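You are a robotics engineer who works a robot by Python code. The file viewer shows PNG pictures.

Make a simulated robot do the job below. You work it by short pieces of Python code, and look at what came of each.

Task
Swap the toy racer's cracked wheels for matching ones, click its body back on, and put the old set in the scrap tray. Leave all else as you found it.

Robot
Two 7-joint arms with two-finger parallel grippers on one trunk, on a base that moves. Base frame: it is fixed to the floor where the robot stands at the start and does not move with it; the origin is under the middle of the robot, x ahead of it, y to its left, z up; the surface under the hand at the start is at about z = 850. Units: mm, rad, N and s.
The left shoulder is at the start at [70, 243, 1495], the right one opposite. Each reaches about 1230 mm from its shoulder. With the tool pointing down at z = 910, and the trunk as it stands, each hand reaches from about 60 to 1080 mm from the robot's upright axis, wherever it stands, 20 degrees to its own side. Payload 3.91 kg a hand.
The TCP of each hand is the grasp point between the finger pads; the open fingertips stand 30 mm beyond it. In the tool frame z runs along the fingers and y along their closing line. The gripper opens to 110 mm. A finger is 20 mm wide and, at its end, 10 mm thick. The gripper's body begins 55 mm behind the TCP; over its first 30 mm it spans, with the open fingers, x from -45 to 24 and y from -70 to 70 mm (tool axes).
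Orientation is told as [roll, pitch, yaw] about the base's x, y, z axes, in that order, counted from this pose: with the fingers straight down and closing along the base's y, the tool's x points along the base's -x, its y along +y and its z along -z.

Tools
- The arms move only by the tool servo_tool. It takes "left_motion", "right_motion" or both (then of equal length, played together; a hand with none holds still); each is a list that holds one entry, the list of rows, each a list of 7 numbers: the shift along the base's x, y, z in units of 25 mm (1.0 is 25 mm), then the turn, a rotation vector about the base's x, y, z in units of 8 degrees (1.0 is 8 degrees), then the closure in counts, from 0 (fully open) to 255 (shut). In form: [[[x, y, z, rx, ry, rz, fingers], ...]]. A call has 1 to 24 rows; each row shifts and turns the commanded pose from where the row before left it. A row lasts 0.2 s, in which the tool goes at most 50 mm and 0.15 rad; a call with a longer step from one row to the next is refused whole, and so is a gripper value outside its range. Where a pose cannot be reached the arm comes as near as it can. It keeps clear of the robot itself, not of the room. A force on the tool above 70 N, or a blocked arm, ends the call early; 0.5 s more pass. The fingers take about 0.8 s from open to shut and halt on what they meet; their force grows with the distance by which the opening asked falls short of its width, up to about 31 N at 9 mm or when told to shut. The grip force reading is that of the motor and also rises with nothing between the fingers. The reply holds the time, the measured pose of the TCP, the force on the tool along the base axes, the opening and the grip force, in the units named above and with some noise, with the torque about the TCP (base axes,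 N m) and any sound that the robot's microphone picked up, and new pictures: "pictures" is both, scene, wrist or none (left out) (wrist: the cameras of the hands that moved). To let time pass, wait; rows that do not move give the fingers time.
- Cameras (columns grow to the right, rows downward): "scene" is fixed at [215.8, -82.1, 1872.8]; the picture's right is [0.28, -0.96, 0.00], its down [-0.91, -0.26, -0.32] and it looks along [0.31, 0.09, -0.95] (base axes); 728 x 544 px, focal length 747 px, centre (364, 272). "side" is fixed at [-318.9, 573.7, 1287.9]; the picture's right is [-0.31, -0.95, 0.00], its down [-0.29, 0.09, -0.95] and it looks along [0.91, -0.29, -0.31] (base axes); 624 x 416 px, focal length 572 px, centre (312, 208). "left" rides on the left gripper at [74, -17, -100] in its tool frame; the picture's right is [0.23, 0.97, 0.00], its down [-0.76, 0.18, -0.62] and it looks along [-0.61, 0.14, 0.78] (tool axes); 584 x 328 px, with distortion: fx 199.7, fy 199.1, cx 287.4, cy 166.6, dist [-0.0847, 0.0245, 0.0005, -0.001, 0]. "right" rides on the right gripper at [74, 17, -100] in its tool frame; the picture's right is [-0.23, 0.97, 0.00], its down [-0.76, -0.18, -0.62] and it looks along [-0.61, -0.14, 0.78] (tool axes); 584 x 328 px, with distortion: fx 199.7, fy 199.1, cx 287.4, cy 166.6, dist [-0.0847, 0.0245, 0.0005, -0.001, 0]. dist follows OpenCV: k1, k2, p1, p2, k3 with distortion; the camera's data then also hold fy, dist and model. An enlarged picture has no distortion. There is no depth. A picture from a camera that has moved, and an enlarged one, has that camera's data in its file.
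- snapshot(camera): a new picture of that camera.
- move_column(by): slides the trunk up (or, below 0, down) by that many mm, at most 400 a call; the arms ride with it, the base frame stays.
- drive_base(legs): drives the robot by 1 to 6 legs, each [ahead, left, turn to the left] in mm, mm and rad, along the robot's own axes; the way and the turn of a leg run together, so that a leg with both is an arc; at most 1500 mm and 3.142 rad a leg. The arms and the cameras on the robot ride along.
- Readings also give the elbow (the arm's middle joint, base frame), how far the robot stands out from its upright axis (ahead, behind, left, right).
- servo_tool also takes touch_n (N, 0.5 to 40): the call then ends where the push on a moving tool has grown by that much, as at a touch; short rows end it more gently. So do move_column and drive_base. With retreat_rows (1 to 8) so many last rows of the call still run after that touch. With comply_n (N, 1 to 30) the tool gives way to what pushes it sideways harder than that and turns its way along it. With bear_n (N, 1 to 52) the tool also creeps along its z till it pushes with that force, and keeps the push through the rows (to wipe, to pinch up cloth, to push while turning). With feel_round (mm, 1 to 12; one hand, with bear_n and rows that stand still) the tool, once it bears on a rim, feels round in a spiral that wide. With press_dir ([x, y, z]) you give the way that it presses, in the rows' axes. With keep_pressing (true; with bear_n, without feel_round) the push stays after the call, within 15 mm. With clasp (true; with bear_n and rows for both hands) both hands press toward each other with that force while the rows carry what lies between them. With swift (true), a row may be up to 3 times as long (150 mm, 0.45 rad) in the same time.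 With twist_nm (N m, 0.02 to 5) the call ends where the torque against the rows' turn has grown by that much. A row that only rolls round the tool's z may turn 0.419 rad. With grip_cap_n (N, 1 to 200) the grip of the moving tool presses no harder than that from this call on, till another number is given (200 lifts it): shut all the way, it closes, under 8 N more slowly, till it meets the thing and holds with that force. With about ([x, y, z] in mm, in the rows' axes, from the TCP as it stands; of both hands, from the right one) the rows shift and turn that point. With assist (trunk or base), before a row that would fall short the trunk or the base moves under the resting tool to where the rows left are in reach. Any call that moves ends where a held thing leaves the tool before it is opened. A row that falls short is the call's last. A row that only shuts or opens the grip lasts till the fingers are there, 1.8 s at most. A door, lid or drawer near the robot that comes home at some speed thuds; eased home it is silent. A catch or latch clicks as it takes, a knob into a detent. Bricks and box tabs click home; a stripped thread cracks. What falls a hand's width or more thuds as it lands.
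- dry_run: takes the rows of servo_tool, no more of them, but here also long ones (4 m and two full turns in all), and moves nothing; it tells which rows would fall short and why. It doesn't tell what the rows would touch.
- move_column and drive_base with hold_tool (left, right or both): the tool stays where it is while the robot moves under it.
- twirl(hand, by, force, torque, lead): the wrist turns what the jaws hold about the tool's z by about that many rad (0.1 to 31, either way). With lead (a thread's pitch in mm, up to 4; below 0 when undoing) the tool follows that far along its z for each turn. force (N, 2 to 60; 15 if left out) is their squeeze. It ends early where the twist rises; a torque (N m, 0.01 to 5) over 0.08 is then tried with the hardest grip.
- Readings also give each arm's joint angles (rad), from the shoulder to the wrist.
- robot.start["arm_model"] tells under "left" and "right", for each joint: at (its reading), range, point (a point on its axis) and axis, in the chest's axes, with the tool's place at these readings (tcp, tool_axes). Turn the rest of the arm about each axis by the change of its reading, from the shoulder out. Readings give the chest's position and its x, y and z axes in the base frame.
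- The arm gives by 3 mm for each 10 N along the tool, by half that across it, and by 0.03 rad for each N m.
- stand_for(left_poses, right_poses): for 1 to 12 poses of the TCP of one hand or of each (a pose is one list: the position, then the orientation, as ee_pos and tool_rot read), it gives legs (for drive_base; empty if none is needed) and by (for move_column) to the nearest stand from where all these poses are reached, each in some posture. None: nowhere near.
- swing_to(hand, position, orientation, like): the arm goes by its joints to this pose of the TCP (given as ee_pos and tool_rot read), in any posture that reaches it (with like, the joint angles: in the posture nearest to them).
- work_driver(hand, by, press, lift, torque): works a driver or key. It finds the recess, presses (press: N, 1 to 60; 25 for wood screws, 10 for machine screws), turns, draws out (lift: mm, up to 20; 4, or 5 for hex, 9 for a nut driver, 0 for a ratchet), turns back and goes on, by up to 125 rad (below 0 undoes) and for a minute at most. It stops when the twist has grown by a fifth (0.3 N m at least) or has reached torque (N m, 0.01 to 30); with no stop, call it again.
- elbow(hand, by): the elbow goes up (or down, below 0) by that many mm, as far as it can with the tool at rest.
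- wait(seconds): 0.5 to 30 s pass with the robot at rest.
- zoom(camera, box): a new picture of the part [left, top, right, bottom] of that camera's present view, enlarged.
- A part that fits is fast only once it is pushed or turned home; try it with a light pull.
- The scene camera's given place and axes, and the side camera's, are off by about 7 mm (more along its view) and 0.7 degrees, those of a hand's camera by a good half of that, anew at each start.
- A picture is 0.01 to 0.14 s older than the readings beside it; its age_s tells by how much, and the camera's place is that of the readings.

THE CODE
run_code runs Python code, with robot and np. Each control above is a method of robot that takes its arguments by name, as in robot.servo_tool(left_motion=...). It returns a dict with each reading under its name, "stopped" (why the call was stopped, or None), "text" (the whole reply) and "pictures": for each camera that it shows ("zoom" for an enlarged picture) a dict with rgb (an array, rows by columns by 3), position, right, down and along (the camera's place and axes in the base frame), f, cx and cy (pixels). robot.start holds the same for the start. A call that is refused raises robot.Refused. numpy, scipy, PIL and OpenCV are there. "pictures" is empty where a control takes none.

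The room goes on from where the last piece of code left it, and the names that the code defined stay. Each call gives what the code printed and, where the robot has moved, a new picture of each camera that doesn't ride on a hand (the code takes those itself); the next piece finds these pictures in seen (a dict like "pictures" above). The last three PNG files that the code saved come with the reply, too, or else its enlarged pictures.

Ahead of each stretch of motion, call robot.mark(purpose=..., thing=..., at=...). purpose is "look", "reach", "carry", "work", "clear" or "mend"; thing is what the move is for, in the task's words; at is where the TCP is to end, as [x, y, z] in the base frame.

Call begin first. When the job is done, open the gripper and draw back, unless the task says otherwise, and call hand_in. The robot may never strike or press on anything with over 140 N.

Request:
begin()

```text
The code runs in /workdir/runs/start0.
t: 0.0
left_ee_pos: [458.8, 595.8, 1111.4]
left_tool_rot: [0.001, 0.002, 0.0]
left_wrist_force: [-0.8, 0.0, -0.5]
left_moment: [0.0, 0.01, -0.04]
left_opening: 109.7
left_gripper_force: 0.1
left_joint angles: [-0.602, 1.115, 0.459, 2.178, 1.154, -1.627, 0.361]
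left_elbow: [-29.3, 737.1, 1291.5]
right_ee_pos: [727.7, -13.1, 1055.5]
right_tool_rot: [-0.002, 0.003, 0.0]
right_wrist_force: [-0.5, -0.9, -0.3]
right_moment: [-0.01, -0.02, 0.02]
right_opening: 109.9
right_gripper_force: 0.1
right_joint angles: [0.579, 0.227, -0.7, 1.735, 0.579, -2.007, 0.812]
right_elbow: [387.5, -338.3, 1064.2]
trunk travel left (down, up): [-940.0, 0.0]
robot x, y, heading: [-1.5, 1.5, 0.003]
stands out: [794.0, 270.0, 834.0, 424.0]
chest position: [9.5, 5.8, 1494.2]
chest axes: [[1.0, 0.0, -0.0061], [0.0, 1.0, -0.004], [0.0061, 0.004, 1.0]]
at 0 s; pictures: scene, side
```

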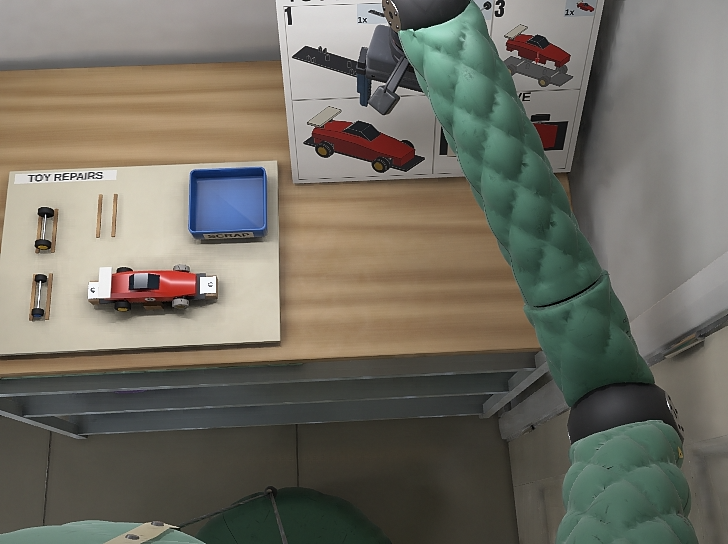

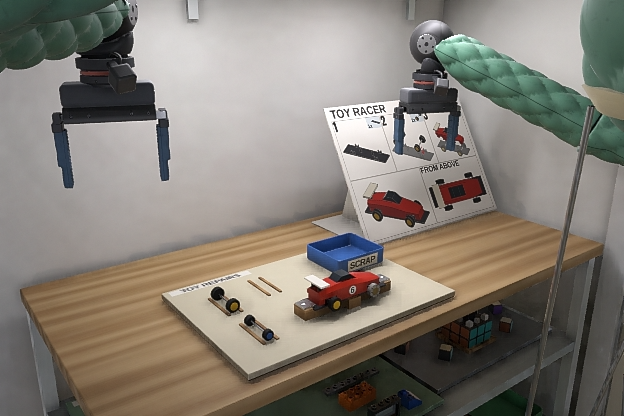

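```python
from PIL import Image
import cv2
def save(p,name):
    Image.fromarray(p['rgb']).save(name)
z1=robot.zoom(camera='scene',box=[70,235,240,345])['pictures']['zoom']; save(z1,'a.png')
z2=robot.zoom(camera='side',box=[285,250,405,330])['pictures']['zoom']; save(z2,'b.png')
z3=robot.zoom(camera='side',box=[310,90,520,250])['pictures']['zoom']; save(z3,'c.png')
for z in (z1,z2,z3): print({k:(v if k!='rgb' else v.shape) for k,v in z.items()})
print(robot.start.keys()); print(robot.start['arm_model'])
```

```text
{'position': array([ 215.8,  -82.1, 1872.8]), 'right': array([ 0.2773, -0.9608,  0.    ]), 'down': array([-0.9106, -0.2628, -0.3189]), 'along': array([ 0.3064,  0.0884, -0.9478]), 'f': 3200.3, 'cx': 1259.0, 'cy': 194.9, 'age_s': 0.026, 'rgb': (544, 728, 3)}
{'position': array([-318.9,  573.7, 1287.9]), 'right': array([-0.3069, -0.9517,  0.    ]), 'down': array([-0.2941,  0.0949, -0.9511]), 'along': array([ 0.9051, -0.2919, -0.309 ]), 'f': 2971.7, 'cx': 140.4, 'cy': -218.4, 'age_s': 0.033, 'rgb': (416, 624, 3)}
{'position': array([-318.9,  573.7, 1287.9]), 'right': array([-0.3069, -0.9517,  0.    ]), 'down': array([-0.2941,  0.0949, -0.9511]), 'along': array([ 0.9051, -0.2919, -0.309 ]), 'f': 1485.8, 'cx': 44.2, 'cy': 306.8, 'age_s': 0.033, 'rgb': (416, 624, 3)}
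dict_keys(['stopped', 'text', 't', 'left_ee_pos', 'left_tool_rot', 'left_wrist_force', 'left_moment', 'left_opening', 'left_gripper_force', 'left_joint angles', 'left_elbow', 'right_ee_pos', 'right_tool_rot', 'right_wrist_force', 'right_moment', 'right_opening', 'right_gripper_force', 'right_joint angles', 'right_elbow', 'trunk travel left (down, up)', 'robot x, y, heading', 'stands out', 'chest position', 'chest axes', 'pictures', 'arm_model'])
{'left': {'at': [-0.60144, 1.11596, 0.45867, 2.17869, 1.15384, -1.62682, 0.36181], 'range': [[-1.15192, 2.96706], [-0.40143, 2.56563], [-2.56563, 2.56563], [0.03491, 2.51327], [-2.86234, 2.86234], [-2.00713, 2.00713], [-3.00197, 3.00197]], 'point': [[60.9, 149.9, 1.7], [60.9, 236.5, 2.1], [20.9, 382.5, -56.4], [-36.5, 730.3, -199.1], [125.5, 705.4, -203.6], [442.3, 585.4, -181.9], [442.9, 585.8, -236.9]], 'axis': [[0.0, -1.0, -0.004], [0.828, 0.0023, -0.5608], [0.2464, -0.8998, 0.3602], [-0.0852, -0.3903, -0.9167], [-0.9332, 0.3536, -0.0638], [-0.3536, -0.9353, -0.0107], [-0.011, -0.0072, 0.9999]], 'slides': [False, False, False, False, False, False, False], 'tcp': [444.4, 586.8, -371.9], 'tool_axes': [[-0.9999, -0.0003, -0.011], [-0.0004, 1.0, 0.0072], [0.011, 0.0072, -0.9999]]}, 'right': {'at': [0.5798, 0.22689, -0.69953, 1.73556, 0.57997, -2.00713, 0.81088], 'range': [[-1.15192, 2.96706], [-0.40143, 2.56563], [-2.56563, 2.56563], [0.03491, 2.51327], [-2.86234, 2.86234], [-2.00713, 2.00713], [-3.00197, 3.00197]], 'point': [[60.9, -161.9, 0.5], [60.9, -248.5, 0.1], [148.3, -284.4, -131.7], [378.9, -345.1, -428.1], [502.0, -244.9, -386.6], [712.3, -22.9, -239.3], [712.9, -22.5, -294.3]], 'axis': [[0.0, -1.0, -0.004], [-0.8332, 0.0022, -0.553], [0.5388, -0.2216, -0.8127], [0.4413, -0.7475, 0.4964], [0.6195, 0.654, 0.4341], [0.7249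, -0.6888, 0.0033], [0.0111, 0.0069, -0.9999]], 'slides': [False, False, False, False, False, False, False], 'tcp': [714.4, -21.6, -429.3], 'tool_axes': [[-0.9999, 0.0, -0.0111], [-0.0001, 1.0, 0.0069], [0.0111, 0.0069, -0.9999]]}}
at 0 s; pictures: a.png, b.png, c.png
```

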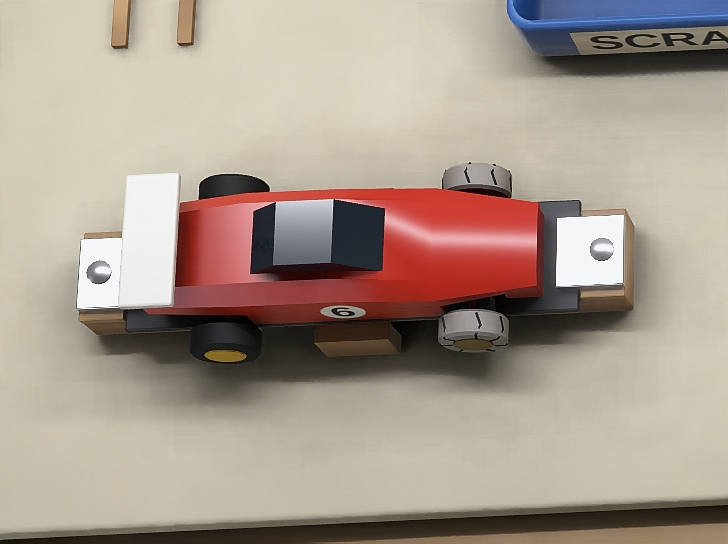

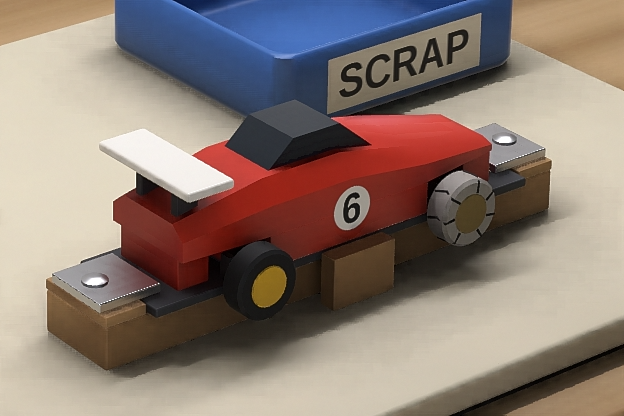

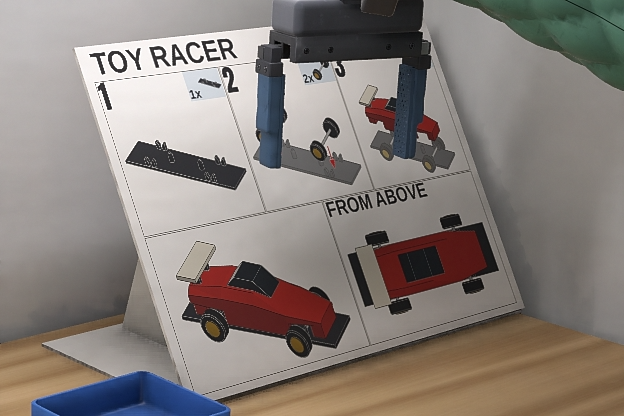

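```python
z1=robot.zoom(camera='scene',box=[0,185,170,330])['pictures']['zoom']; save(z1,'a.png')
z2=robot.zoom(camera='side',box=[195,265,305,355])['pictures']['zoom']; save(z2,'b.png')
z3=robot.zoom(camera='scene',box=[280,0,430,112])['pictures']['zoom']; save(z3,'c.png')
for z in (z1,z2,z3): print({k:(v if k!='rgb' else v.shape) for k,v in z.items()})
```

```text
{'position': array([ 215.8,  -82.1, 1872.8]), 'right': array([ 0.2773, -0.9608,  0.    ]), 'down': array([-0.9106, -0.2628, -0.3189]), 'along': array([ 0.3064,  0.0884, -0.9478]), 'f': 2803.7, 'cx': 1365.6, 'cy': 326.4, 'age_s': 0.026, 'rgb': (544, 728, 3)}
{'position': array([-318.9,  573.7, 1287.9]), 'right': array([-0.3069, -0.9517,  0.    ]), 'down': array([-0.2941,  0.0949, -0.9511]), 'along': array([ 0.9051, -0.2919, -0.309 ]), 'f': 2641.5, 'cx': 598.6, 'cy': -263.5, 'age_s': 0.033, 'rgb': (416, 624, 3)}
{'position': array([ 215.8,  -82.1, 1872.8]), 'right': array([ 0.2773, -0.9608,  0.    ]), 'down': array([-0.9106, -0.2628, -0.3189]), 'along': array([ 0.3064,  0.0884, -0.9478]), 'f': 3627.0, 'cx': 407.7, 'cy': 1320.1, 'age_s': 0.026, 'rgb': (544, 728, 3)}
at 0 s; pictures: a.png, b.png, c.png
```

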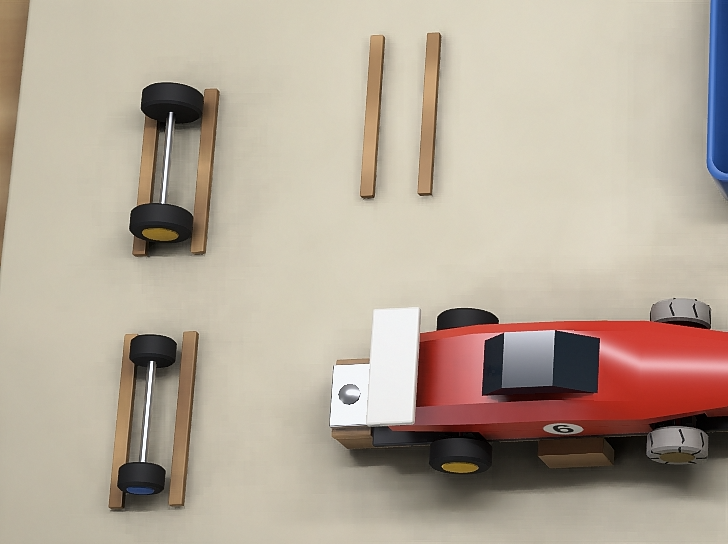

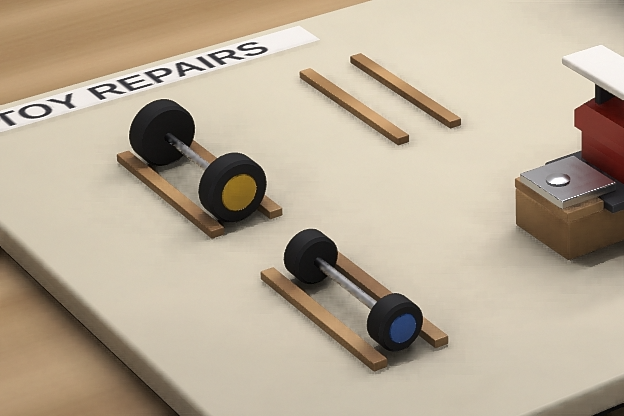

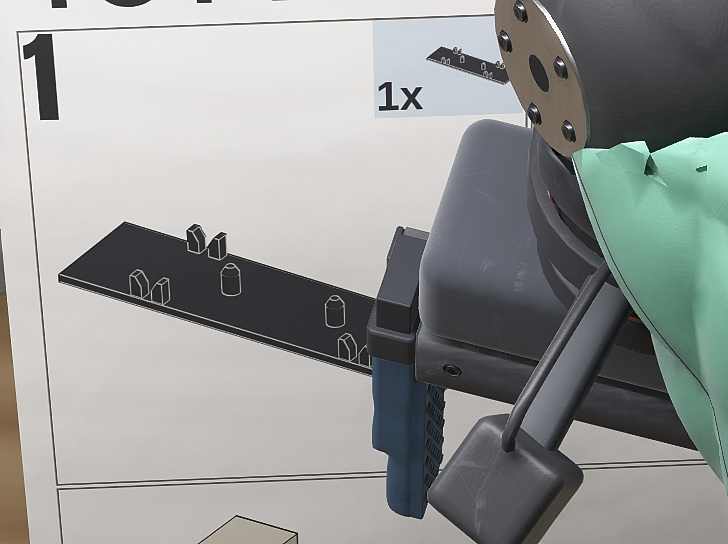

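```python
z1=robot.zoom(camera='scene',box=[480,0,610,100])['pictures']['zoom']; save(z1,'a.png')
z2=robot.zoom(camera='side',box=[335,115,440,185])['pictures']['zoom']; save(z2,'b.png')
z3=robot.snapshot(camera='right')['pictures']['right']; save(z3,'c.png')
for z in (z1,z2,z3): print({k:(v if k!='rgb' else v.shape) for k,v in z.items()})
```

```text
{'position': array([ 215.8,  -82.1, 1872.8]), 'right': array([ 0.2773, -0.9608,  0.    ]), 'down': array([-0.9106, -0.2628, -0.3189]), 'along': array([ 0.3064,  0.0884, -0.9478]), 'f': 4065.4, 'cx': -620.6, 'cy': 1479.7, 'age_s': 0.026, 'rgb': (544, 728, 3)}
{'position': array([-318.9,  573.7, 1287.9]), 'right': array([-0.3069, -0.9517,  0.    ]), 'down': array([-0.2941,  0.0949, -0.9511]), 'along': array([ 0.9051, -0.2919, -0.309 ]), 'f': 3396.2, 'cx': -136.7, 'cy': 552.7, 'age_s': 0.033, 'rgb': (416, 624, 3)}
{'position': array([ 652.3,    5.8, 1157.8]), 'right': array([ 0.2262,  0.974 , -0.0025]), 'down': array([ 0.7625, -0.1755,  0.6227]), 'along': array([ 0.6062, -0.1428, -0.7824]), 'f': 199.7, 'cx': 287.4, 'cy': 166.6, 'fy': 199.1, 'dist': array([-0.0847,  0.0245,  0.0005, -0.001 ,  0.    ]), 'model': 'radial', 'age_s': 0.023, 'rgb': (328, 584, 3)}
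at 0 s; pictures: a.png, b.png, c.png
```

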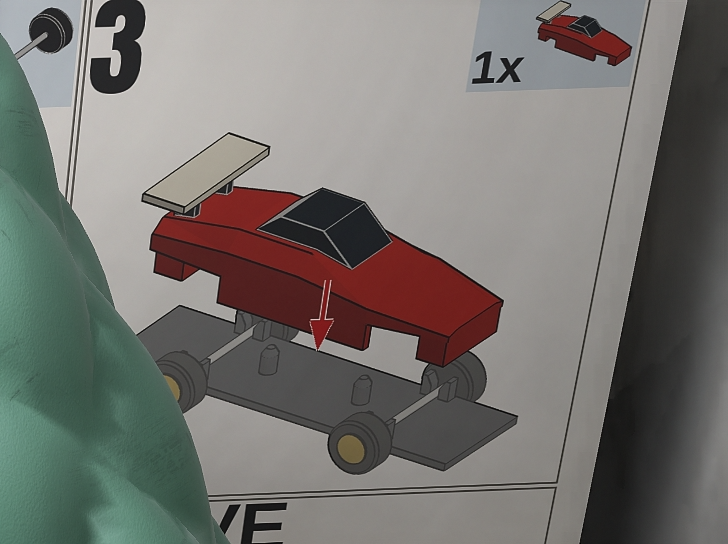

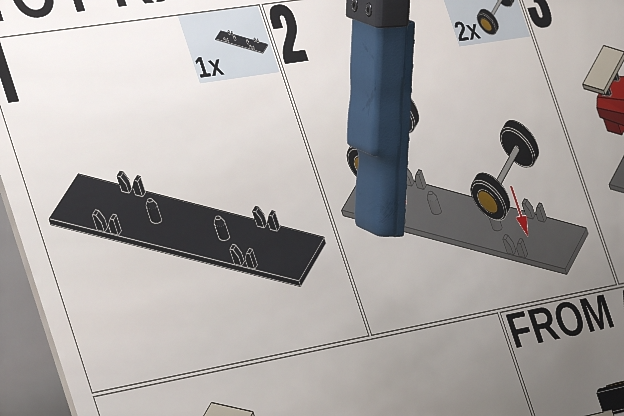

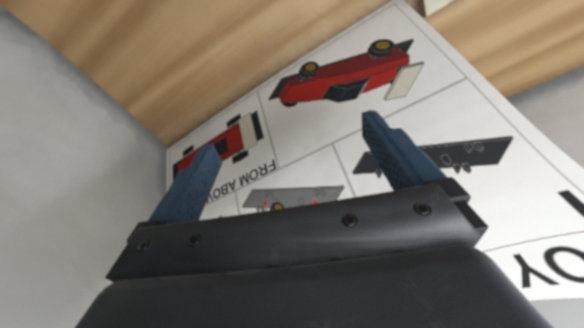

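```python
def ray(c,u,v):
    x=(u-c['cx'])/c['f']; y=(v-c['cy'])/c.get('fy',c['f'])
    if 'dist' in c and c['dist'] is not None:
        K=np.array([[c['f'],0,c['cx']],[0,c['fy'],c['cy']],[0,0,1]])
        x,y=cv2.undistortPointsIter(np.array([[[u,v]]],float),K,np.array(c['dist']),None,None,(3,100,1e-9))[0,0]
    d=np.array(c['right'])*x+np.array(c['down'])*y+np.array(c['along'])
    return np.array(c['position'],float),d/np.linalg.norm(d)
def onz(c,u,v,z):
    o,d=ray(c,u,v); return o+d*(z-o[2])/d[2]
def tri(*obs):
    A=np.zeros((3,3));b=np.zeros(3);R=[]
    for c,u,v in obs:
        o,d=ray(c,u,v);M=np.eye(3)-np.outer(d,d);A+=M;b+=M@o;R.append((o,M))
    p=np.linalg.solve(A,b)
    return p,[round(float(np.linalg.norm(M@(p-o))),1) for o,M in R]
def proj(c,p):
    q=np.array(p,float)-c['position']; x=q@c['right']/(q@c['along']); y=q@c['down']/(q@c['along'])
    if 'dist' in c and c['dist'] is not None:
        k1,k2,p1,p2,k3=c['dist']; r=x*x+y*y; s=1+k1*r+k2*r*r+k3*r**3
        x,y=x*s+2*p1*x*y+p2*(r+2*x*x), y*s+p1*(r+2*y*y)+2*p2*x*y
    return np.array([c['cx']+c['f']*x,c['cy']+c.get('fy',c['f'])*y])
np.set_printoptions(precision=3,suppress=True)
S1=robot.zoom(camera='scene',box=[70,235,240,345])['pictures']['zoom']
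D1=robot.zoom(camera='side',box=[285,250,405,330])['pictures']['zoom']
S2=robot.zoom(camera='scene',box=[0,185,170,330])['pictures']['zoom']
D2=robot.zoom(camera='side',box=[195,265,305,355])['pictures']['zoom']
pts={'rear screw':((S1,99,271),(D1,95,280)),
'front screw':((S1,602,249),(D1,505,139)),
'rear hub':((S1,226,356),(D1,269,286)),
'front hub':((S1,474,345),(D1,472,213)),
'six':((S1,343,312),(D1,352,208)),
'spoiler rear-far':((S1,127,175),(D1,99,143)),
'spoiler front-far':((S1,179,173),(D1,142,129)),
'spoiler rear-near':((S1,119,305),(D1,190,197)),
'spoiler front-near':((S1,173,303),(D1,234,180)),
'roof rear far':((S1,276,201),(D1,246,119)),
'roof front far':((S1,332,199),(D1,294,100)),
'roof rear near':((S1,274,264),(D1,290,141)),
'roof front near':((S1,331,262),(D1,337,123)),
'yhub':((S2,160,234),(D2,239,191)),
'bhub':((S2,141,490),(D2,403,329)),
'rail1 near':((S2,367,194),(D2,403,137)),
'rail2 near':((S2,425,192),(D2,455,120)),
'rail1 far':((S2,377,36),(D2,305,70)),
'rail2 far':((S2,433,34),(D2,356,55)),
}
for k,v in pts.items(): print(k,*tri(*v))
L0=robot.snapshot(camera='left')['pictures']['left']; save(L0,'c.png')
print({k:(v if k!='rgb' else v.shape) for k,v in L0.items()})
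```

```text
rear screw [403.085 356.068 896.108] [1.9, 1.9]
front screw [455.203 205.37  894.787] [1.2, 1.2]
rear hub [388.939 308.365 893.207] [1.2, 1.2]
front hub [414.391 234.405 892.686] [1.0, 1.0]
six [410.999 274.642 902.152] [1.3, 1.3]
spoiler rear-far [429.088 346.666 925.529] [1.8, 1.8]
spoiler front-far [434.414 331.675 925.324] [1.5, 1.5]
spoiler rear-near [388.97  332.806 924.983] [2.0, 2.0]
spoiler front-near [394.44  317.463 925.125] [1.5, 1.5]
roof rear far [434.448 299.576 924.014] [1.6, 1.6]
roof front far [439.596 282.51  925.516] [1.5, 1.5]
roof rear near [415.149 292.721 924.295] [1.3, 1.3]
roof front near [420.592 275.842 925.131] [1.1, 1.1]
yhub [442.799 451.566 887.905] [2.4, 2.4]
bhub [349.997 420.093 883.948] [2.0, 2.0]
rail1 near [481.732 387.925 878.61 ] [2.2, 2.2]
rail2 near [488.769 367.404 878.47 ] [1.9, 1.9]
rail1 far [543.56  409.123 879.246] [2.3, 2.3]
rail2 far [550.371 388.687 879.231] [2.2, 2.2]
{'position': array([ 386.1,  578.3, 1210.6]), 'right': array([-0.228,  0.974, -0.   ]), 'down': array([0.762, 0.179, 0.622]), 'along': array([ 0.606,  0.142, -0.783]), 'f': 199.7, 'cx': 287.4, 'cy': 166.6, 'fy': 199.1, 'dist': array([-0.085,  0.025,  0.001, -0.001,  0.   ]), 'model': 'radial', 'age_s': 0.019, 'rgb': (328, 584, 3)}
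at 0 s; pictures: c.png
```

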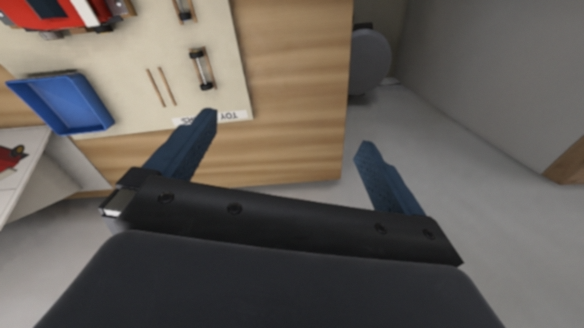

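```python
def Z(cam,box):
    return robot.zoom(camera=cam,box=[int(round(b)) for b in box])['pictures']['zoom']
def info(z): print({k:(v if k!='rgb' else v.shape) for k,v in z.items()})
LF1=Z('left',[140,90,268,162]); LF2=Z('left',[320,125,448,197])
save(LF1,'a.png'); save(LF2,'b.png'); info(LF1); info(LF2)
DF=Z('side',[30,90,190,197]); save(DF,'c.png'); info(DF)
sc=robot.start['pictures']['scene']; sd=robot.start['pictures']['side']
print(tri((sc,293,184),(sd,371,246)),tri((sc,572,172),(sd,497,211)),tri((sc,284,6),(sd,331,121)))
```

```text
{'position': array([ 386.1,  578.3, 1210.6]), 'right': array([-0.228,  0.974, -0.   ]), 'down': array([0.762, 0.179, 0.622]), 'along': array([ 0.606,  0.142, -0.783]), 'f': 857.2, 'cx': 666.0, 'cy': 347.0, 'age_s': 0.019, 'rgb': (327, 584, 3)}
{'position': array([ 386.1,  578.3, 1210.6]), 'right': array([-0.228,  0.974, -0.   ]), 'down': array([0.762, 0.179, 0.622]), 'along': array([ 0.606,  0.142, -0.783]), 'f': 851.0, 'cx': -139.3, 'cy': 189.3, 'age_s': 0.019, 'rgb': (327, 584, 3)}
{'position': array([-318.9,  573.7, 1287.9]), 'right': array([-0.307, -0.952,  0.   ]), 'down': array([-0.294,  0.095, -0.951]), 'along': array([ 0.905, -0.292, -0.309]), 'f': 2221.8, 'cx': 1097.3, 'cy': 458.8, 'age_s': 0.033, 'rgb': (416, 624, 3)}
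(array([639.097, 146.461, 872.392]), [3.4, 3.4]) (array([ 780.634, -244.179,  859.308]), [1.4, 1.4]) (array([ 773.411,  181.652, 1097.566]), [0.9, 0.9])
at 0 s; pictures: a.png, b.png, c.png
```

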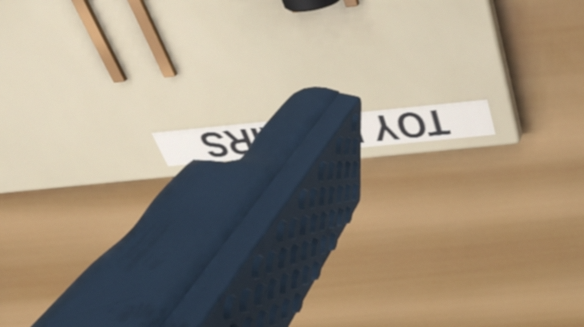

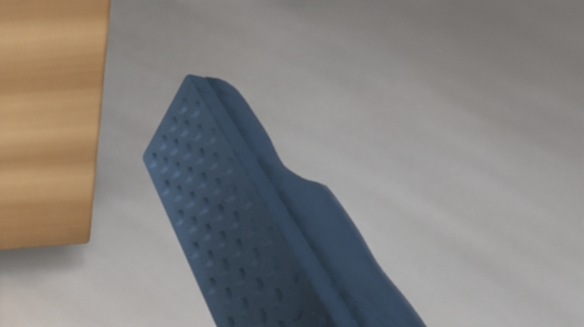

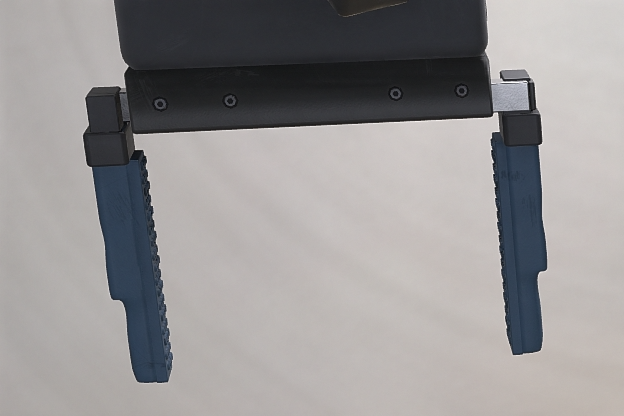

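```python
from scipy.spatial.transform import Rotation as Rot
R0=np.diag([-1.,1,-1])
def Rtool(rpy): return Rot.from_euler('xyz',rpy).as_matrix()@R0
st=robot.start
def pose(r,h): return np.array(r[h+'_ee_pos'],float),Rtool(r[h+'_tool_rot'])
p,R=pose(st,'left')
for sy,c in((-1,LF1),(1,LF2)):
    for sx in(1,-1):
        q=p+R@np.array([10*sx,55*sy,30]); print(sx,sy,proj(c,q),proj(DF,q))
print(R.T@(LF1['position']-p),R.T@LF1['right'],R.T@LF1['down'],R.T@LF1['along'])
RF1=Z('right',[140,125,268,197]); RF2=Z('right',[320,90,448,162])
save(RF1,'a.png'); save(RF2,'b.png')
DF2=Z('side',[375,90,480,160]); save(DF2,'c.png')
SF=Z('scene',[280,0,430,112])
p,R=pose(st,'right')
for sy,c in((-1,RF1),(1,RF2)):
    for sx in(1,-1):
        q=p+R@np.array([10*sx,55*sy,30]); print(sx,sy,proj(c,q),proj(DF2,q),proj(SF,q))
for yaw in (109,-71):
    d=(np.array([425,285,935])-p)/25
    r=robot.dry_run(right_motion=[[[d[0],d[1],0,0,0,yaw/8,0],[0,0,d[2],0,0,0,0]]]); print(yaw,r['text'])
p,R=pose(st,'left')
for yaw in (109,-71,19):
    d=(np.array([443,244,925])-p)/25
    r=robot.dry_run(left_motion=[[[d[0],d[1],0,0,0,yaw/8,0],[0,0,d[2],0,0,0,0]]]); print(yaw,r['text'])
```

```text
1 -1 [341.089  94.708] [506.406 364.957]
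-1 -1 [341.347 205.074] [502.675 350.607]
1 1 [182.06  77.32] [164.605 392.053]
-1 1 [133.833 165.947] [168.925 376.44 ]
[ 72.898 -17.401 -99.072] [0.228 0.974 0.002] [-0.761  0.179 -0.624] [-0.608  0.141  0.782]
1 -1 [346.702  79.293] [449.647 373.895] [883.86  598.987]
-1 -1 [393.94 166.9 ] [420.432 362.585] [901.669 535.172]
1 1 [168.967 107.646] [169.415 395.754] [482.913 498.321]
-1 1 [169.511 212.49 ] [143.673 383.809] [503.087 435.796]
109 every row is in reach
-71 every row is in reach
109 every row is in reach
-71 every row is in reach
19 every row is in reach
at 0 s; pictures: scene, side, a.png, b.png, c.png
```

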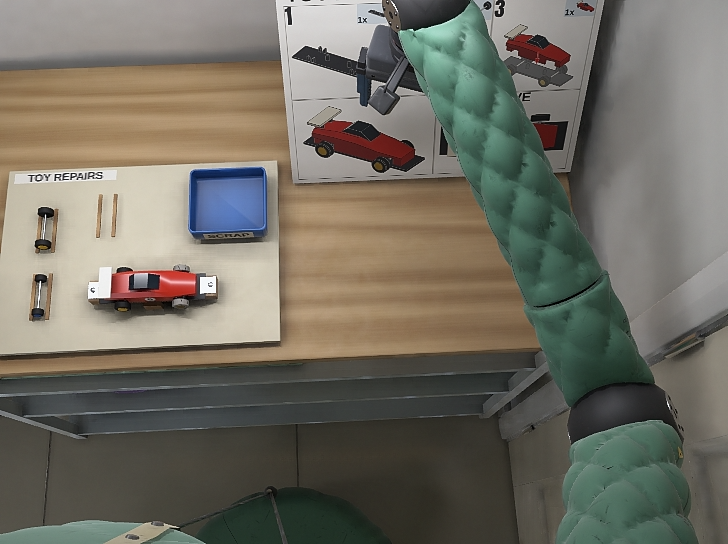

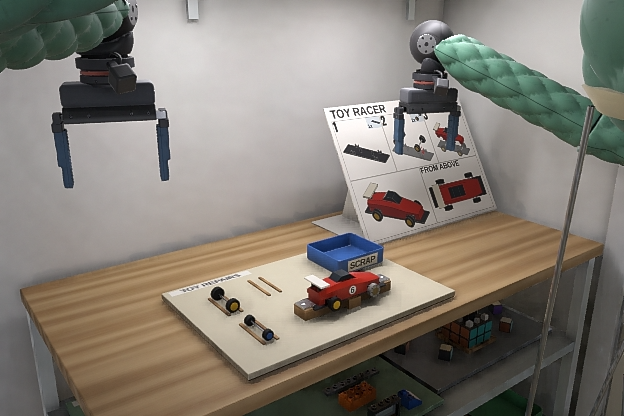

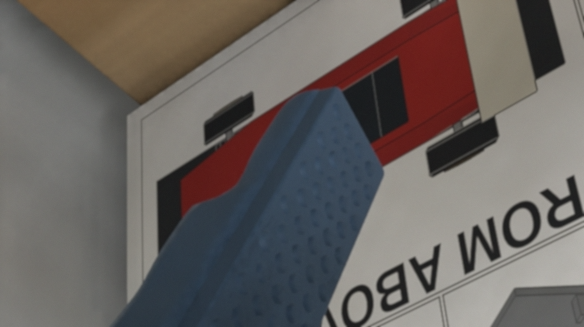

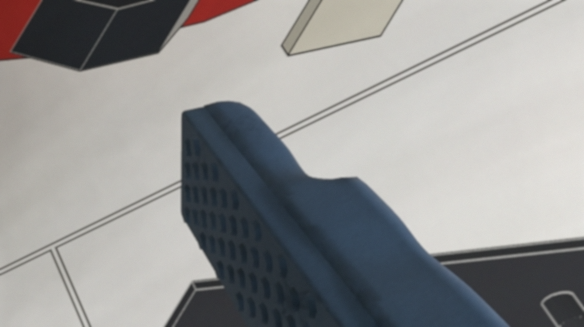

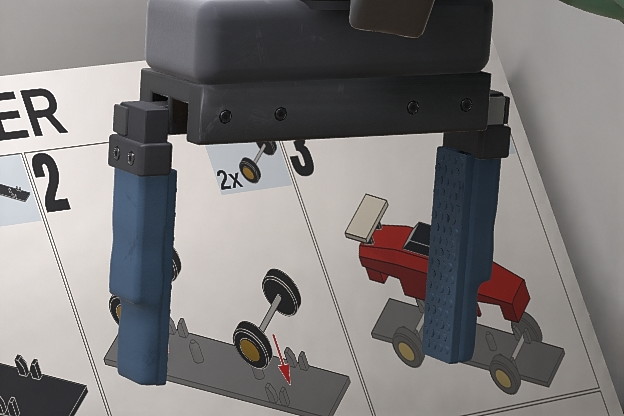

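```python
from scipy.optimize import least_squares
CAMS=['scene','side','left','right']
corr={k:np.zeros(6) for k in CAMS}
def fix(c,name,x=None):
    x=corr[name] if x is None else x
    A=np.array([c['right'],c['down'],c['along']]).T
    B=A@Rot.from_rotvec(x[3:]).as_matrix()
    d=dict(c); d['position']=np.array(c['position'])+A@x[:3]; d['right'],d['down'],d['along']=B.T
    return d
OBS=[]; KNOWN={}
def ob(name,cam,c,u,v,s=1.5): OBS.append((name,cam,{k:w for k,w in c.items() if k!='rgb'},u,v,s))
for k,(a,b) in pts.items():
    ob(k,'scene',*a,s=2); ob(k,'side',*b,s=2)
for h in('left','right'):
    p,R=pose(st,h)
    for sx in(1,-1):
        for sy in(1,-1): KNOWN[(h,sx,sy)]=p+R@np.array([9.5*sx,54.9*sy,30])
for (sx,sy),c,u,v in [((1,-1),LF1,360,97),((-1,-1),LF1,359,201),((1,1),LF2,188,75),((-1,1),LF2,143,157)]: ob(('left',sx,sy),'left',c,u,v,3)
for (sx,sy),c,u,v in [((1,-1),RF1,340,88),((-1,-1),RF1,384,172),((1,1),RF2,183,112),((-1,1),RF2,182,213)]: ob(('right',sx,sy),'right',c,u,v,3)
ob(('left',1,-1),'side',DF,513,355,3); ob(('left',1,1),'side',DF,168,382,3)
ob(('right',1,-1),'side',DF2,448,363,3); ob(('right',1,1),'side',DF2,167,384,3)
ob(('right',1,1),'scene',SF,421,517,5)
def BA(verbose=True):
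    names=[]
    for o in OBS:
        if o[0] not in KNOWN and o[0] not in names and sum(q[0]==o[0] for q in OBS)>1: names.append(o[0])
    P0=[tri(*[(fix(o[2],o[1]),o[3],o[4]) for o in OBS if o[0]==n])[0] for n in names]
    use=[o for o in OBS if o[0] in KNOWN or o[0] in names]
    sig={'scene':[7,7,12,.012,.012,.012],'side':[7,7,12,.012,.012,.012],'left':[4,4,5,.007,.007,.007],'right':[4,4,5,.007,.007,.007]}
    def res(x):
        cs={k:x[6*i:6*i+6] for i,k in enumerate(CAMS)}; P=dict(zip(names,x[24:].reshape(-1,3))); P.update(KNOWN)
        r=[(proj(fix(o[2],o[1],cs[o[1]]),P[o[0]])-[o[3],o[4]])/o[5] for o in use]
        return np.concatenate(r+[cs[k]/sig[k] for k in CAMS])
    x0=np.concatenate([corr[k] for k in CAMS]+P0)
    s=least_squares(res,x0,x_scale='jac',loss='soft_l1',f_scale=2)
    for i,k in enumerate(CAMS): corr[k]=s.x[6*i:6*i+6]
    P=dict(zip(names,s.x[24:].reshape(-1,3)))
    sd_=np.sqrt(np.diag(np.linalg.inv(s.jac.T@s.jac)))
    if verbose:
        for k in CAMS: print(k,corr[k][:3],np.degrees(corr[k][3:]))
        for i,n in enumerate(names): print(n,P[n].round(1),sd_[24+3*i:27+3*i].round(1))
        r=res(s.x)
        for i,o in enumerate(use):
            if np.linalg.norm(r[2*i:2*i+2])>2: print('  big',o[0],o[1],(r[2*i:2*i+2]*o[5]).round(1))
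    return P
LZ1=Z('left',[130,30,270,120]); save(LZ1,'a.png')
LZ2=Z('left',[0,0,150,84]); save(LZ2,'b.png')
P=BA()
for n in ('rail1 near','rail2 near','rail1 far','rail2 far','yhub'): print(n,proj(fix(LZ1,'left'),P[n]))
```

```text
scene [ 3.802 -1.219  1.624] [0.277 0.675 0.299]
side [-3.285  0.67  -1.858] [-0.179  0.166 -0.062]
left [-2.017  0.822 -2.092] [-0.043 -0.078  0.175]
right [-0.387 -1.528  5.271] [0.015 0.025 0.024]
rear screw [419.9 350.2 881.8] [3.  1.3 1.5]
front screw [471.1 196.6 881.8] [2.4 1.3 1.4]
rear hub [405.  301.6 879.3] [2.9 1.4 1.5]
front hub [429.9 226.2 879.5] [2.6 1.4 1.5]
six [426.9 267.2 888.9] [2.7 1.4 1.5]
spoiler rear-far [445.9 340.6 912.2] [2.9 1.2 1.4]
spoiler front-far [451.1 325.3 912.2] [2.8 1.2 1.4]
spoiler rear-near [405.  326.5 911.8] [2.9 1.4 1.5]
spoiler front-near [410.4 310.9 912.1] [2.9 1.4 1.5]
roof rear far [450.8 292.6 911.1] [2.7 1.3 1.4]
roof front far [455.8 275.3 912.8] [2.6 1.3 1.4]
roof rear near [431.1 285.7 911.5] [2.7 1.3 1.4]
roof front near [436.4 268.5 912.5] [2.7 1.3 1.4]
yhub [461.4 447.6 872.3] [3.3 1.2 1.7]
bhub [366.9 415.6 868.4] [3.4 1.4 1.8]
rail1 near [500.3 382.5 863.4] [3.  1.2 1.6]
rail2 near [507.3 361.5 863.4] [2.9 1.2 1.5]
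rail1 far [563.5 404.  863.8] [3.  1.1 1.7]
rail2 far [570.2 383.1 863.9] [2.9 1.1 1.6]
rail1 near [151.457 140.322]
rail2 near [107.822 145.005]
rail1 far [214.979 275.098]
rail2 far [176.105 278.486]
yhub [279.495  87.377]
at 0 s; pictures: a.png, b.png
```

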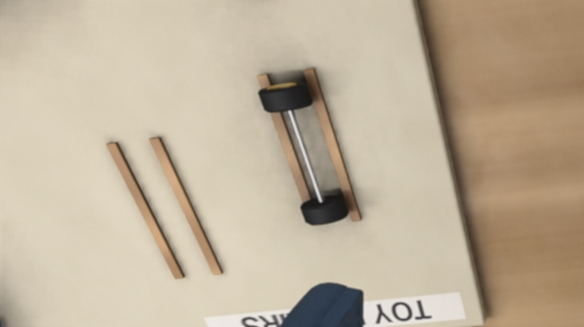

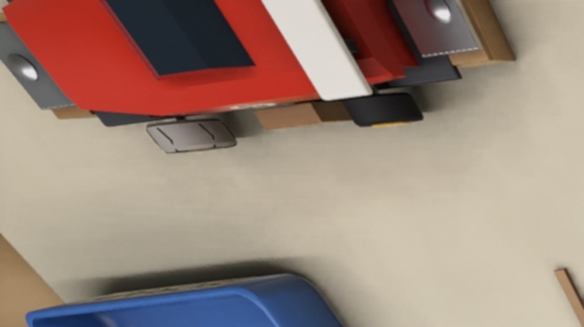

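```python
for n,u,v in (('rail1 near',156,138),('rail2 near',112,143),('rail1 far',218,274),('rail2 far',180,278),('yhub',282,86)): ob(n,'left',LZ1,u,v,1.5)
ob('roof rear far','left',LZ2,253,65,2); ob('roof front far','left',LZ2,158,77,2) if False else None
OBS.pop()
ob('rear screw','left',LZ2,440,10,2); ob('front screw','left',LZ2,23,66,2)
ob('spoiler rear-far','left',LZ2,371,94,2); ob('spoiler front-far','left',LZ2,322,100,2)
P=BA(False)
cen=(P['rear screw']+P['front screw'])/2; ax=P['rear screw']-P['front screw']; ang=np.arctan2(ax[1],ax[0]); print(cen,np.degrees(ang))
last=dict(st)
cmd={h:list(pose(st,h)) for h in('left','right')}
grip={'left':0,'right':0}
def counts(op): return float(np.clip(255*(1-op/110),0,255))
def rows_for(h,way,rpy=None,g=None,n=None,vmax=42,wmax=0.135,ease=True,gspan=(0,1),rspan=(0,1)):
    p0,Ra=cmd[h]
    W=np.array([p0]+[np.array(w,float) for w in way])
    for _ in range(3):
        if len(W)>2:
            Q=[W[0]]
            for i in range(len(W)-1):
                if i>0: Q.append(.75*W[i]+.25*W[i+1])
                if i<len(W)-2: Q.append(.25*W[i]+.75*W[i+1])
            W=np.array(Q+[W[-1]])
    s=np.r_[0,np.cumsum(np.linalg.norm(np.diff(W,axis=0),axis=1))]
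    Rb=Ra if rpy is None else Rtool(rpy)
    rv=Rot.from_matrix(Rb@Ra.T).as_rotvec()
    g1=grip[h] if g is None else g
    def mk(n):
        t=np.linspace(0,1,n+1); e=(.4*t+.6*(3*t*t-2*t**3)) if ease else t
        pp=np.array([np.interp(e*s[-1],s,W[:,i]) for i in range(3)]).T
        er=np.clip((e-rspan[0])/(rspan[1]-rspan[0]),0,1)
        eg=np.clip((t-gspan[0])/(gspan[1]-gspan[0]),0,1)
        return [list((pp[i+1]-pp[i])/25)+list(np.degrees(rv*(er[i+1]-er[i]))/8)+[float(grip[h]+(g1-grip[h])*eg[i+1])] for i in range(n)]
    if n is None:
        for n in range(2,60):
            r=np.array(mk(n))
            if np.linalg.norm(r[:,:3],axis=1).max()*25<=vmax and np.radians(np.linalg.norm(r[:,3:6],axis=1).max()*8)<=wmax: break
    return [[float(x) for x in r] for r in mk(n)]
def show(r,hs):
    print('t',r['t'],'stopped:',r['stopped'])
    for h in hs: print(h,r[h+'_ee_pos'],r[h+'_tool_rot'],'F',r[h+'_wrist_force'],'M',r[h+'_moment'],'open',r[h+'_opening'],'gf',r[h+'_gripper_force'],'| cmd',cmd[h][0].round(1))
    for l in r['text'].split('\n'):
        if not any(l.startswith(k) for k in('left_','right_','t:','trunk','robot x','stands','chest')): print('  >',l)
def play(left=None,right=None,**kw):
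    global last
    a={}
    if left: a['left_motion']=[left]
    if right: a['right_motion']=[right]
    r=robot.servo_tool(**a,**kw); last=r; hs=[]
    for h,rows in(('left',left),('right',right)):
        if not rows: continue
        hs.append(h)
        if r['stopped']: cmd[h]=list(pose(r,h))
        else:
            for w in rows:
                cmd[h][0]=cmd[h][0]+np.array(w[:3])*25
                cmd[h][1]=Rot.from_rotvec(np.radians(np.array(w[3:6])*8)).as_matrix()@cmd[h][1]
        grip[h]=rows[-1][6]
    show(r,hs); return r
tgt=[cen[0],cen[1],972]
rows=rows_for('right',[[cen[0]+25,cen[1]-25,1030],tgt],[0,0,ang],g=counts(72),gspan=(.5,.75))
print(len(rows),robot.dry_run(right_motion=[rows])['text'])
robot.mark(purpose='reach',thing="toy racer's body",at=[float(cen[0]),float(cen[1]),912.])
r=play(right=rows,pictures='wrist'); print(r['right_joint angles'],r['right_elbow'])
RH=r['pictures']['right']; save(RH,'a.png')
```

```text
[445.32  273.531 881.689] 108.34097138136293
19 every row is in reach
t 1.0 stopped: stopped in row 3 (right hand): the arm was blocked (forearm on something outside); the commanded pose is now the measured one
right [716.7, -2.5, 1054.9] [-0.005, 0.001, 0.059] F [0.5, -0.7, 0.7] M [0.03, 0.03, 0.02] open 109.9 gf 0.0 | cmd [ 716.7   -2.5 1054.9]
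  > right joints allow a turn about the tool's z of: [2.094, -4.189]
  > the right forearm leant on something, up to 28 N
  > stops so far: 1
  > stopped in row 3 (right hand): the arm was blocked (forearm on something outside); the commanded pose is now the measured one
[0.602, 0.248, -0.757, 1.747, 0.621, -1.99, 0.813] [395.8, -350.8, 1071.2]
at 1 s; pictures: scene, side, a.png
```

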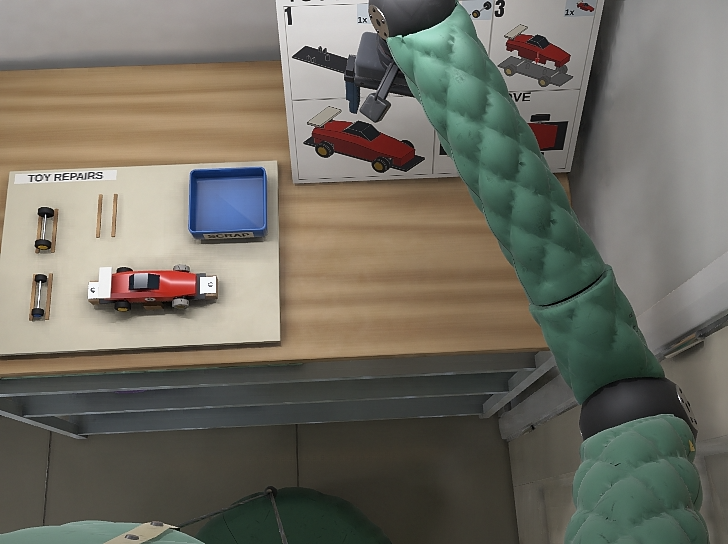

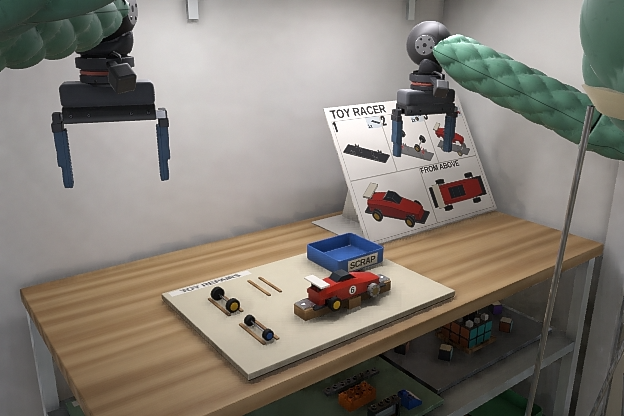

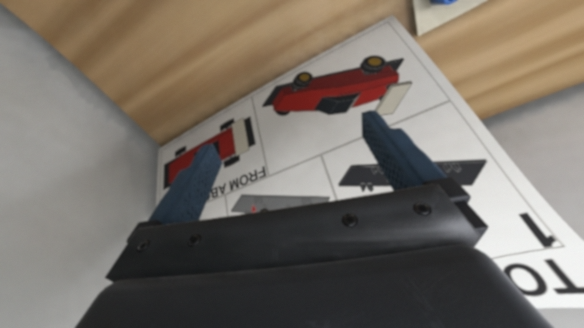

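```python
W1=Z('scene',[480,250,728,544]); save(W1,'a.png')
W2=Z('side',[440,0,624,416]); save(W2,'b.png')
AM=st['arm_model']
def fk(h,q,r=None):
    r=r or last
    m=AM[h]; pts_=np.array(m['point'],float); axs=np.array(m['axis'],float); tcp=np.array(m['tcp'],float); T=np.array(m['tool_axes'],float).T
    for i in range(7):
        Rr=Rot.from_rotvec(axs[i]/np.linalg.norm(axs[i])*(q[i]-m['at'][i])).as_matrix(); o=pts_[i].copy()
        pts_[i+1:]=(pts_[i+1:]-o)@Rr.T+o; axs[i+1:]=axs[i+1:]@Rr.T; tcp=Rr@(tcp-o)+o; T=Rr@T
    C=np.array(r['chest axes']).T; c=np.array(r['chest position'])
    return C@tcp+c,C@T,pts_@C.T+c
U=np.array([np.sin(ang),-np.cos(ang),0]); V=np.array([np.cos(ang),np.sin(ang),0]); EZ=np.array([0,0,1.])
def uv(p): return np.array([np.dot(p,U),np.dot(p,V),p[2]]).round(1)
print(fk('right',last['right_joint angles']),last['chest position'],last['stands out'])
scf=fix(sc,'scene'); sdf=fix(sd,'side'); Lf=fix(L0,'left')
print('table front',[uv(onz(scf,u,v,850)) for u,v in((5,376),(280,363),(535,348),(570,175))])
print('right wall at floor',[uv(onz(scf,u,v,0)) for u,v in((509,445),(520,540))])
print('left wall at floor',[uv(onz(Lf,u,v,0)) for u,v in((398,82),(470,125),(545,175))],'bin',[uv(onz(Lf,u,v,300)) for u,v in((391,55),(360,25),(360,93))])
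print('table left',uv(onz(Lf,344,179,850)),uv(onz(Lf,353,2,850)))
print('elbows',uv(last['right_elbow']),uv(st['right_elbow']),uv(last['left_elbow']))
def ik(h,p,R,q0,j=None,val=None):
    lo,hi=np.array(AM[h]['range']).T
    def f(q):
        t,T,_=fk(h,q); e=[(t-p)/100,Rot.from_matrix(T@R.T).as_rotvec(),1e-3*(q-q0)]
        if j is not None: e.append([.1*(q[j]-val)])
        return np.concatenate(e)
    s=least_squares(f,np.clip(q0,lo+1e-4,hi-1e-4),bounds=(lo,hi)); return s.x,np.linalg.norm(s.fun[:6])
q0=np.array(last['right_joint angles'])
for p_,y_ in(([445,273,972],ang),([445,273,912],ang),([520,60,960],ang)):
    print(p_)
    for v3 in(-1.4,-1.2,-1.0,-.8,-.6,-.4):
        q,e=ik('right',np.array(p_),Rtool([0,0,y_]),q0,2,v3); print('  ',q.round(2),round(e,4),fk('right',q)[2][3].round(0),uv(fk('right',q)[2][3]))
```

```text
(array([ 711.957,   -7.076, 1059.612]), array([[-0.998, -0.056,  0.006],
       [-0.055,  0.998, -0.003],
       [-0.006, -0.003, -1.   ]]), array([[  70.187, -155.81 , 1495.021],
       [  70.177, -242.412, 1494.984],
       [ 159.252, -282.21 , 1365.438],
       [ 392.911, -350.547, 1073.108],
       [ 511.398, -243.593, 1111.008],
       [ 710.861,   -6.523, 1249.629],
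       [ 711.169,   -6.66 , 1194.624]])) [9.3, 6.1, 1494.2] [784.0, 270.0, 835.0, 434.0]
table front [array([399.8, 323.8, 850. ]), array([401. , -53.4, 850. ]), array([ 406.3, -409.8,  850. ]), array([ 670.4, -495.1,  850. ])]
right wall at floor [array([ 354. , -531.6,    0. ]), array([ 133.9, -533.5,    0. ])]
left wall at floor [array([ 926.5, 1049. ,    0. ]), array([1255.6, 1640.7,    0. ]), array([1806.9, 2542.6,    0. ])] bin [array([718.2, 840.5, 300. ]), array([602.2, 698.6, 300. ]), array([871.4, 727. , 300. ])]
table left [887.5 532.5 850. ] [539.5 521.4 850. ]
elbows [ 265.3 -457.5 1071.2] [ 261.4 -443.  1064.2] [ 203.6  708.1 1293.7]
[445, 273, 972]
   [ 0.66  0.02 -1.4   1.76  0.68 -1.81 -0.35] 0.0 [ 408. -218. 1072.] [ 318.8 -335.4 1071.9]
   [ 0.45 -0.04 -1.2   1.76  0.43 -1.94 -0.56] 0.0 [ 316. -188. 1015.] [ 240.8 -277.7 1014.9]
   [ 0.24 -0.14 -1.01  1.76  0.14 -2.01 -0.82] 0.0004 [ 216. -135.  984.] [ 162.8 -196.6  984.1]
   [ 0.01 -0.32 -0.8   1.76 -0.24 -1.99 -1.16] 0.0 [100. -47. 990.] [ 80.4 -76.  990.3]
   [-0.07 -0.4  -0.73  1.76 -0.38 -1.96 -1.29] 0.0005 [  61.   -8. 1006.] [  55.6  -27.3 1006.1]
   [-0.07 -0.4  -0.73  1.76 -0.38 -1.96 -1.29] 0.0013 [  61.   -8. 1006.] [  55.6  -27.3 1006.1]
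[445, 273, 912]
   [ 0.59  0.03 -1.4   1.68  0.6  -1.74 -0.41] 0.0 [ 378. -220. 1049.] [ 289.5 -328.1 1049.4]
   [ 0.39 -0.03 -1.2   1.68  0.37 -1.84 -0.61] 0.0 [ 290. -193. 1002.] [ 215.  -274.1 1002.2]
   [ 0.2  -0.13 -1.    1.68  0.1  -1.9  -0.86] 0.0 [ 194. -142.  977.] [ 139.9 -196.   977. ]
   [ 0.   -0.28 -0.8   1.68 -0.2  -1.88 -1.13] 0.0 [ 97. -66. 983.] [ 70.9 -93.5 983. ]
   [-0.11 -0.4  -0.68  1.68 -0.4  -1.83 -1.31] 0.0003 [  43.  -10. 1006.] [  37.8  -22.7 1006.2]
   [-0.11 -0.4  -0.68  1.68 -0.4  -1.83 -1.31] 0.0011 [  43.  -10. 1006.] [  37.8  -22.7 1006.2]
[520, 60, 960]
   [ 0.76  0.42 -1.4   1.96  0.82 -1.66 -0.46] 0.0 [ 426. -431. 1132.] [ 268.2 -543.3 1131.8]
   [ 0.58  0.38 -1.2   1.96  0.69 -1.78 -0.59] 0.0 [ 365. -410. 1072.] [ 217.5 -503.6 1071.8]
   [ 0.41  0.29 -1.    1.96  0.53 -1.9  -0.76] 0.0 [ 296. -368. 1019.] [ 165.5 -442.8 1018.7]
   [ 0.23  0.16 -0.8   1.96  0.3  -1.99 -0.99] 0.0 [ 220. -302.  977.] [ 113.9 -355.8  977.5]
   [ 0.19  0.11 -0.75  1.96  0.23 -2.01 -1.06] 0.0048 [ 198. -279.  969.] [  99.9 -327.3  969.5]
   [ 0.17  0.09 -0.72  1.96  0.2  -2.01 -1.1 ] 0.0121 [ 187. -269.  966.] [  92.7 -313.7  966.3]
at 1 s; pictures: a.png, b.png
```

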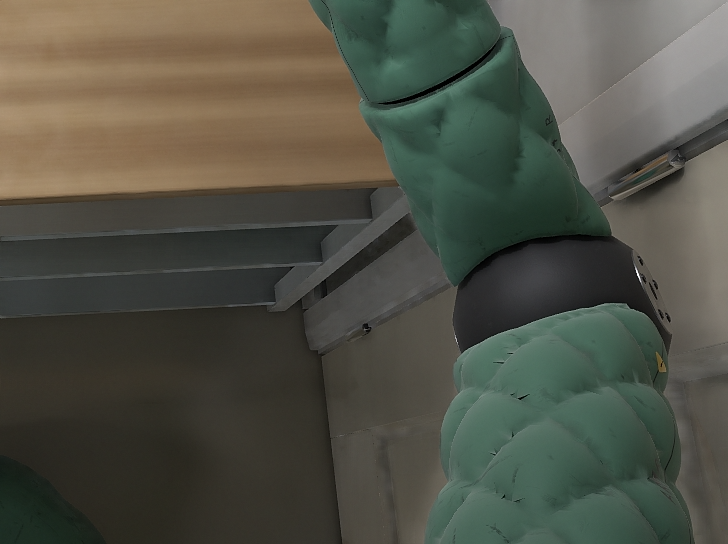

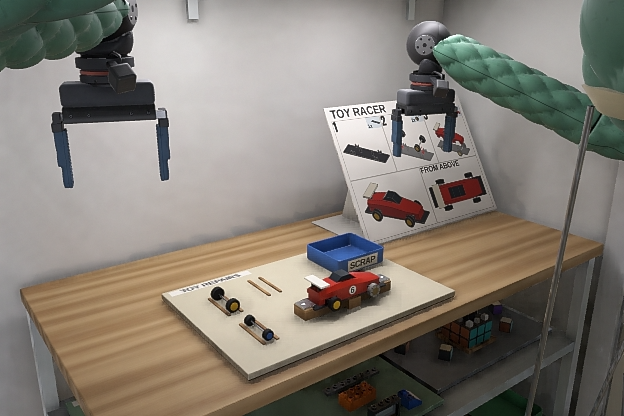

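```python
def worst(h,u,v,z,shift):
    _,_,J=fk(h,last[h+'_joint angles'])
    S=J[1]+V*shift; a=np.linalg.norm(J[3]-J[1]); b=np.linalg.norm(J[5]-J[3])
    Wp=U*u+V*v+EZ*(z+195); d=np.linalg.norm(Wp-S); n=(Wp-S)/d
    x=(a*a-b*b+d*d)/(2*d); rad=np.sqrt(a*a-x*x); C=S+n*x
    w=(V if h=='left' else -V); w=w-n*(w@n); w/=np.linalg.norm(w)
    return uv(C+rad*w)
print('car',uv(cen),'yhub',uv(P['yhub']),'fronthub',uv(P['front hub']),'rearhub',uv(P['rear hub']))
print('tray',[uv(onz(scf,u,v,886)) for u,v in((190,169),(266,167),(267,230),(188,233))])
for sh in(0,100,150,200):
    print(sh,'axle',worst('right',508,78,900,sh),worst('right',508,78,980,sh),'tray',worst('right',625,35,920,sh),'spare',worst('right',608,280,900,sh),'park',worst('right',520,-110,980,sh),'L',worst('left',508,118,912,sh),worst('left',508,500,1000,sh))
```

```text
car [508.8 119.5 881.7] yhub [578.4 280.  872.4] fronthub [479.1  79.6 879.4] rearhub [479.1 159.  879.2]
tray [array([686.5,  71.2, 886. ]), array([685. , -39.5, 886. ]), array([585.6, -40.5, 886. ]), array([585.9,  71.2, 886. ])]
0 axle [ 402.  -404.4 1176.9] [ 430.3 -414.2 1223. ] tray [ 434.3 -413.6 1229.2] spare [ 441.2 -179.5 1203. ] park [ 362.6 -575.6 1270.1] L [ 403.4  594.7 1218.2] [ 172.5  748.9 1470.7]
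100 axle [ 374.5 -393.3 1198.2] [ 397.9 -405.6 1243. ] tray [ 405.9 -395.6 1246.2] spare [ 444.7 -181.2 1200.8] park [ 309.3 -545.9 1302.3] L [ 450.8  611.6 1167.8] [ 224.1  840.  1428.3]
150 axle [ 356.5 -384.5 1212.1] [ 376.6 -398.2 1256.2] tray [ 388.3 -382.7 1256.7] spare [ 440.7 -179.2 1203.3] park [ 280.5 -525.1 1319.7] L [ 469.9  615.5 1147.5] [ 256.3  880.  1401.9]
200 axle [ 336.1 -373.  1227.8] [ 352.3 -387.9 1271.2] tray [ 369.  -366.9 1268.3] spare [ 433.4 -175.4 1208.1] park [ 251.5 -500.2 1337.2] L [ 485.6  617.5 1130.8] [ 291.7  914.9 1372.8]
at 1 s; pictures: none, as the robot has not moved
```

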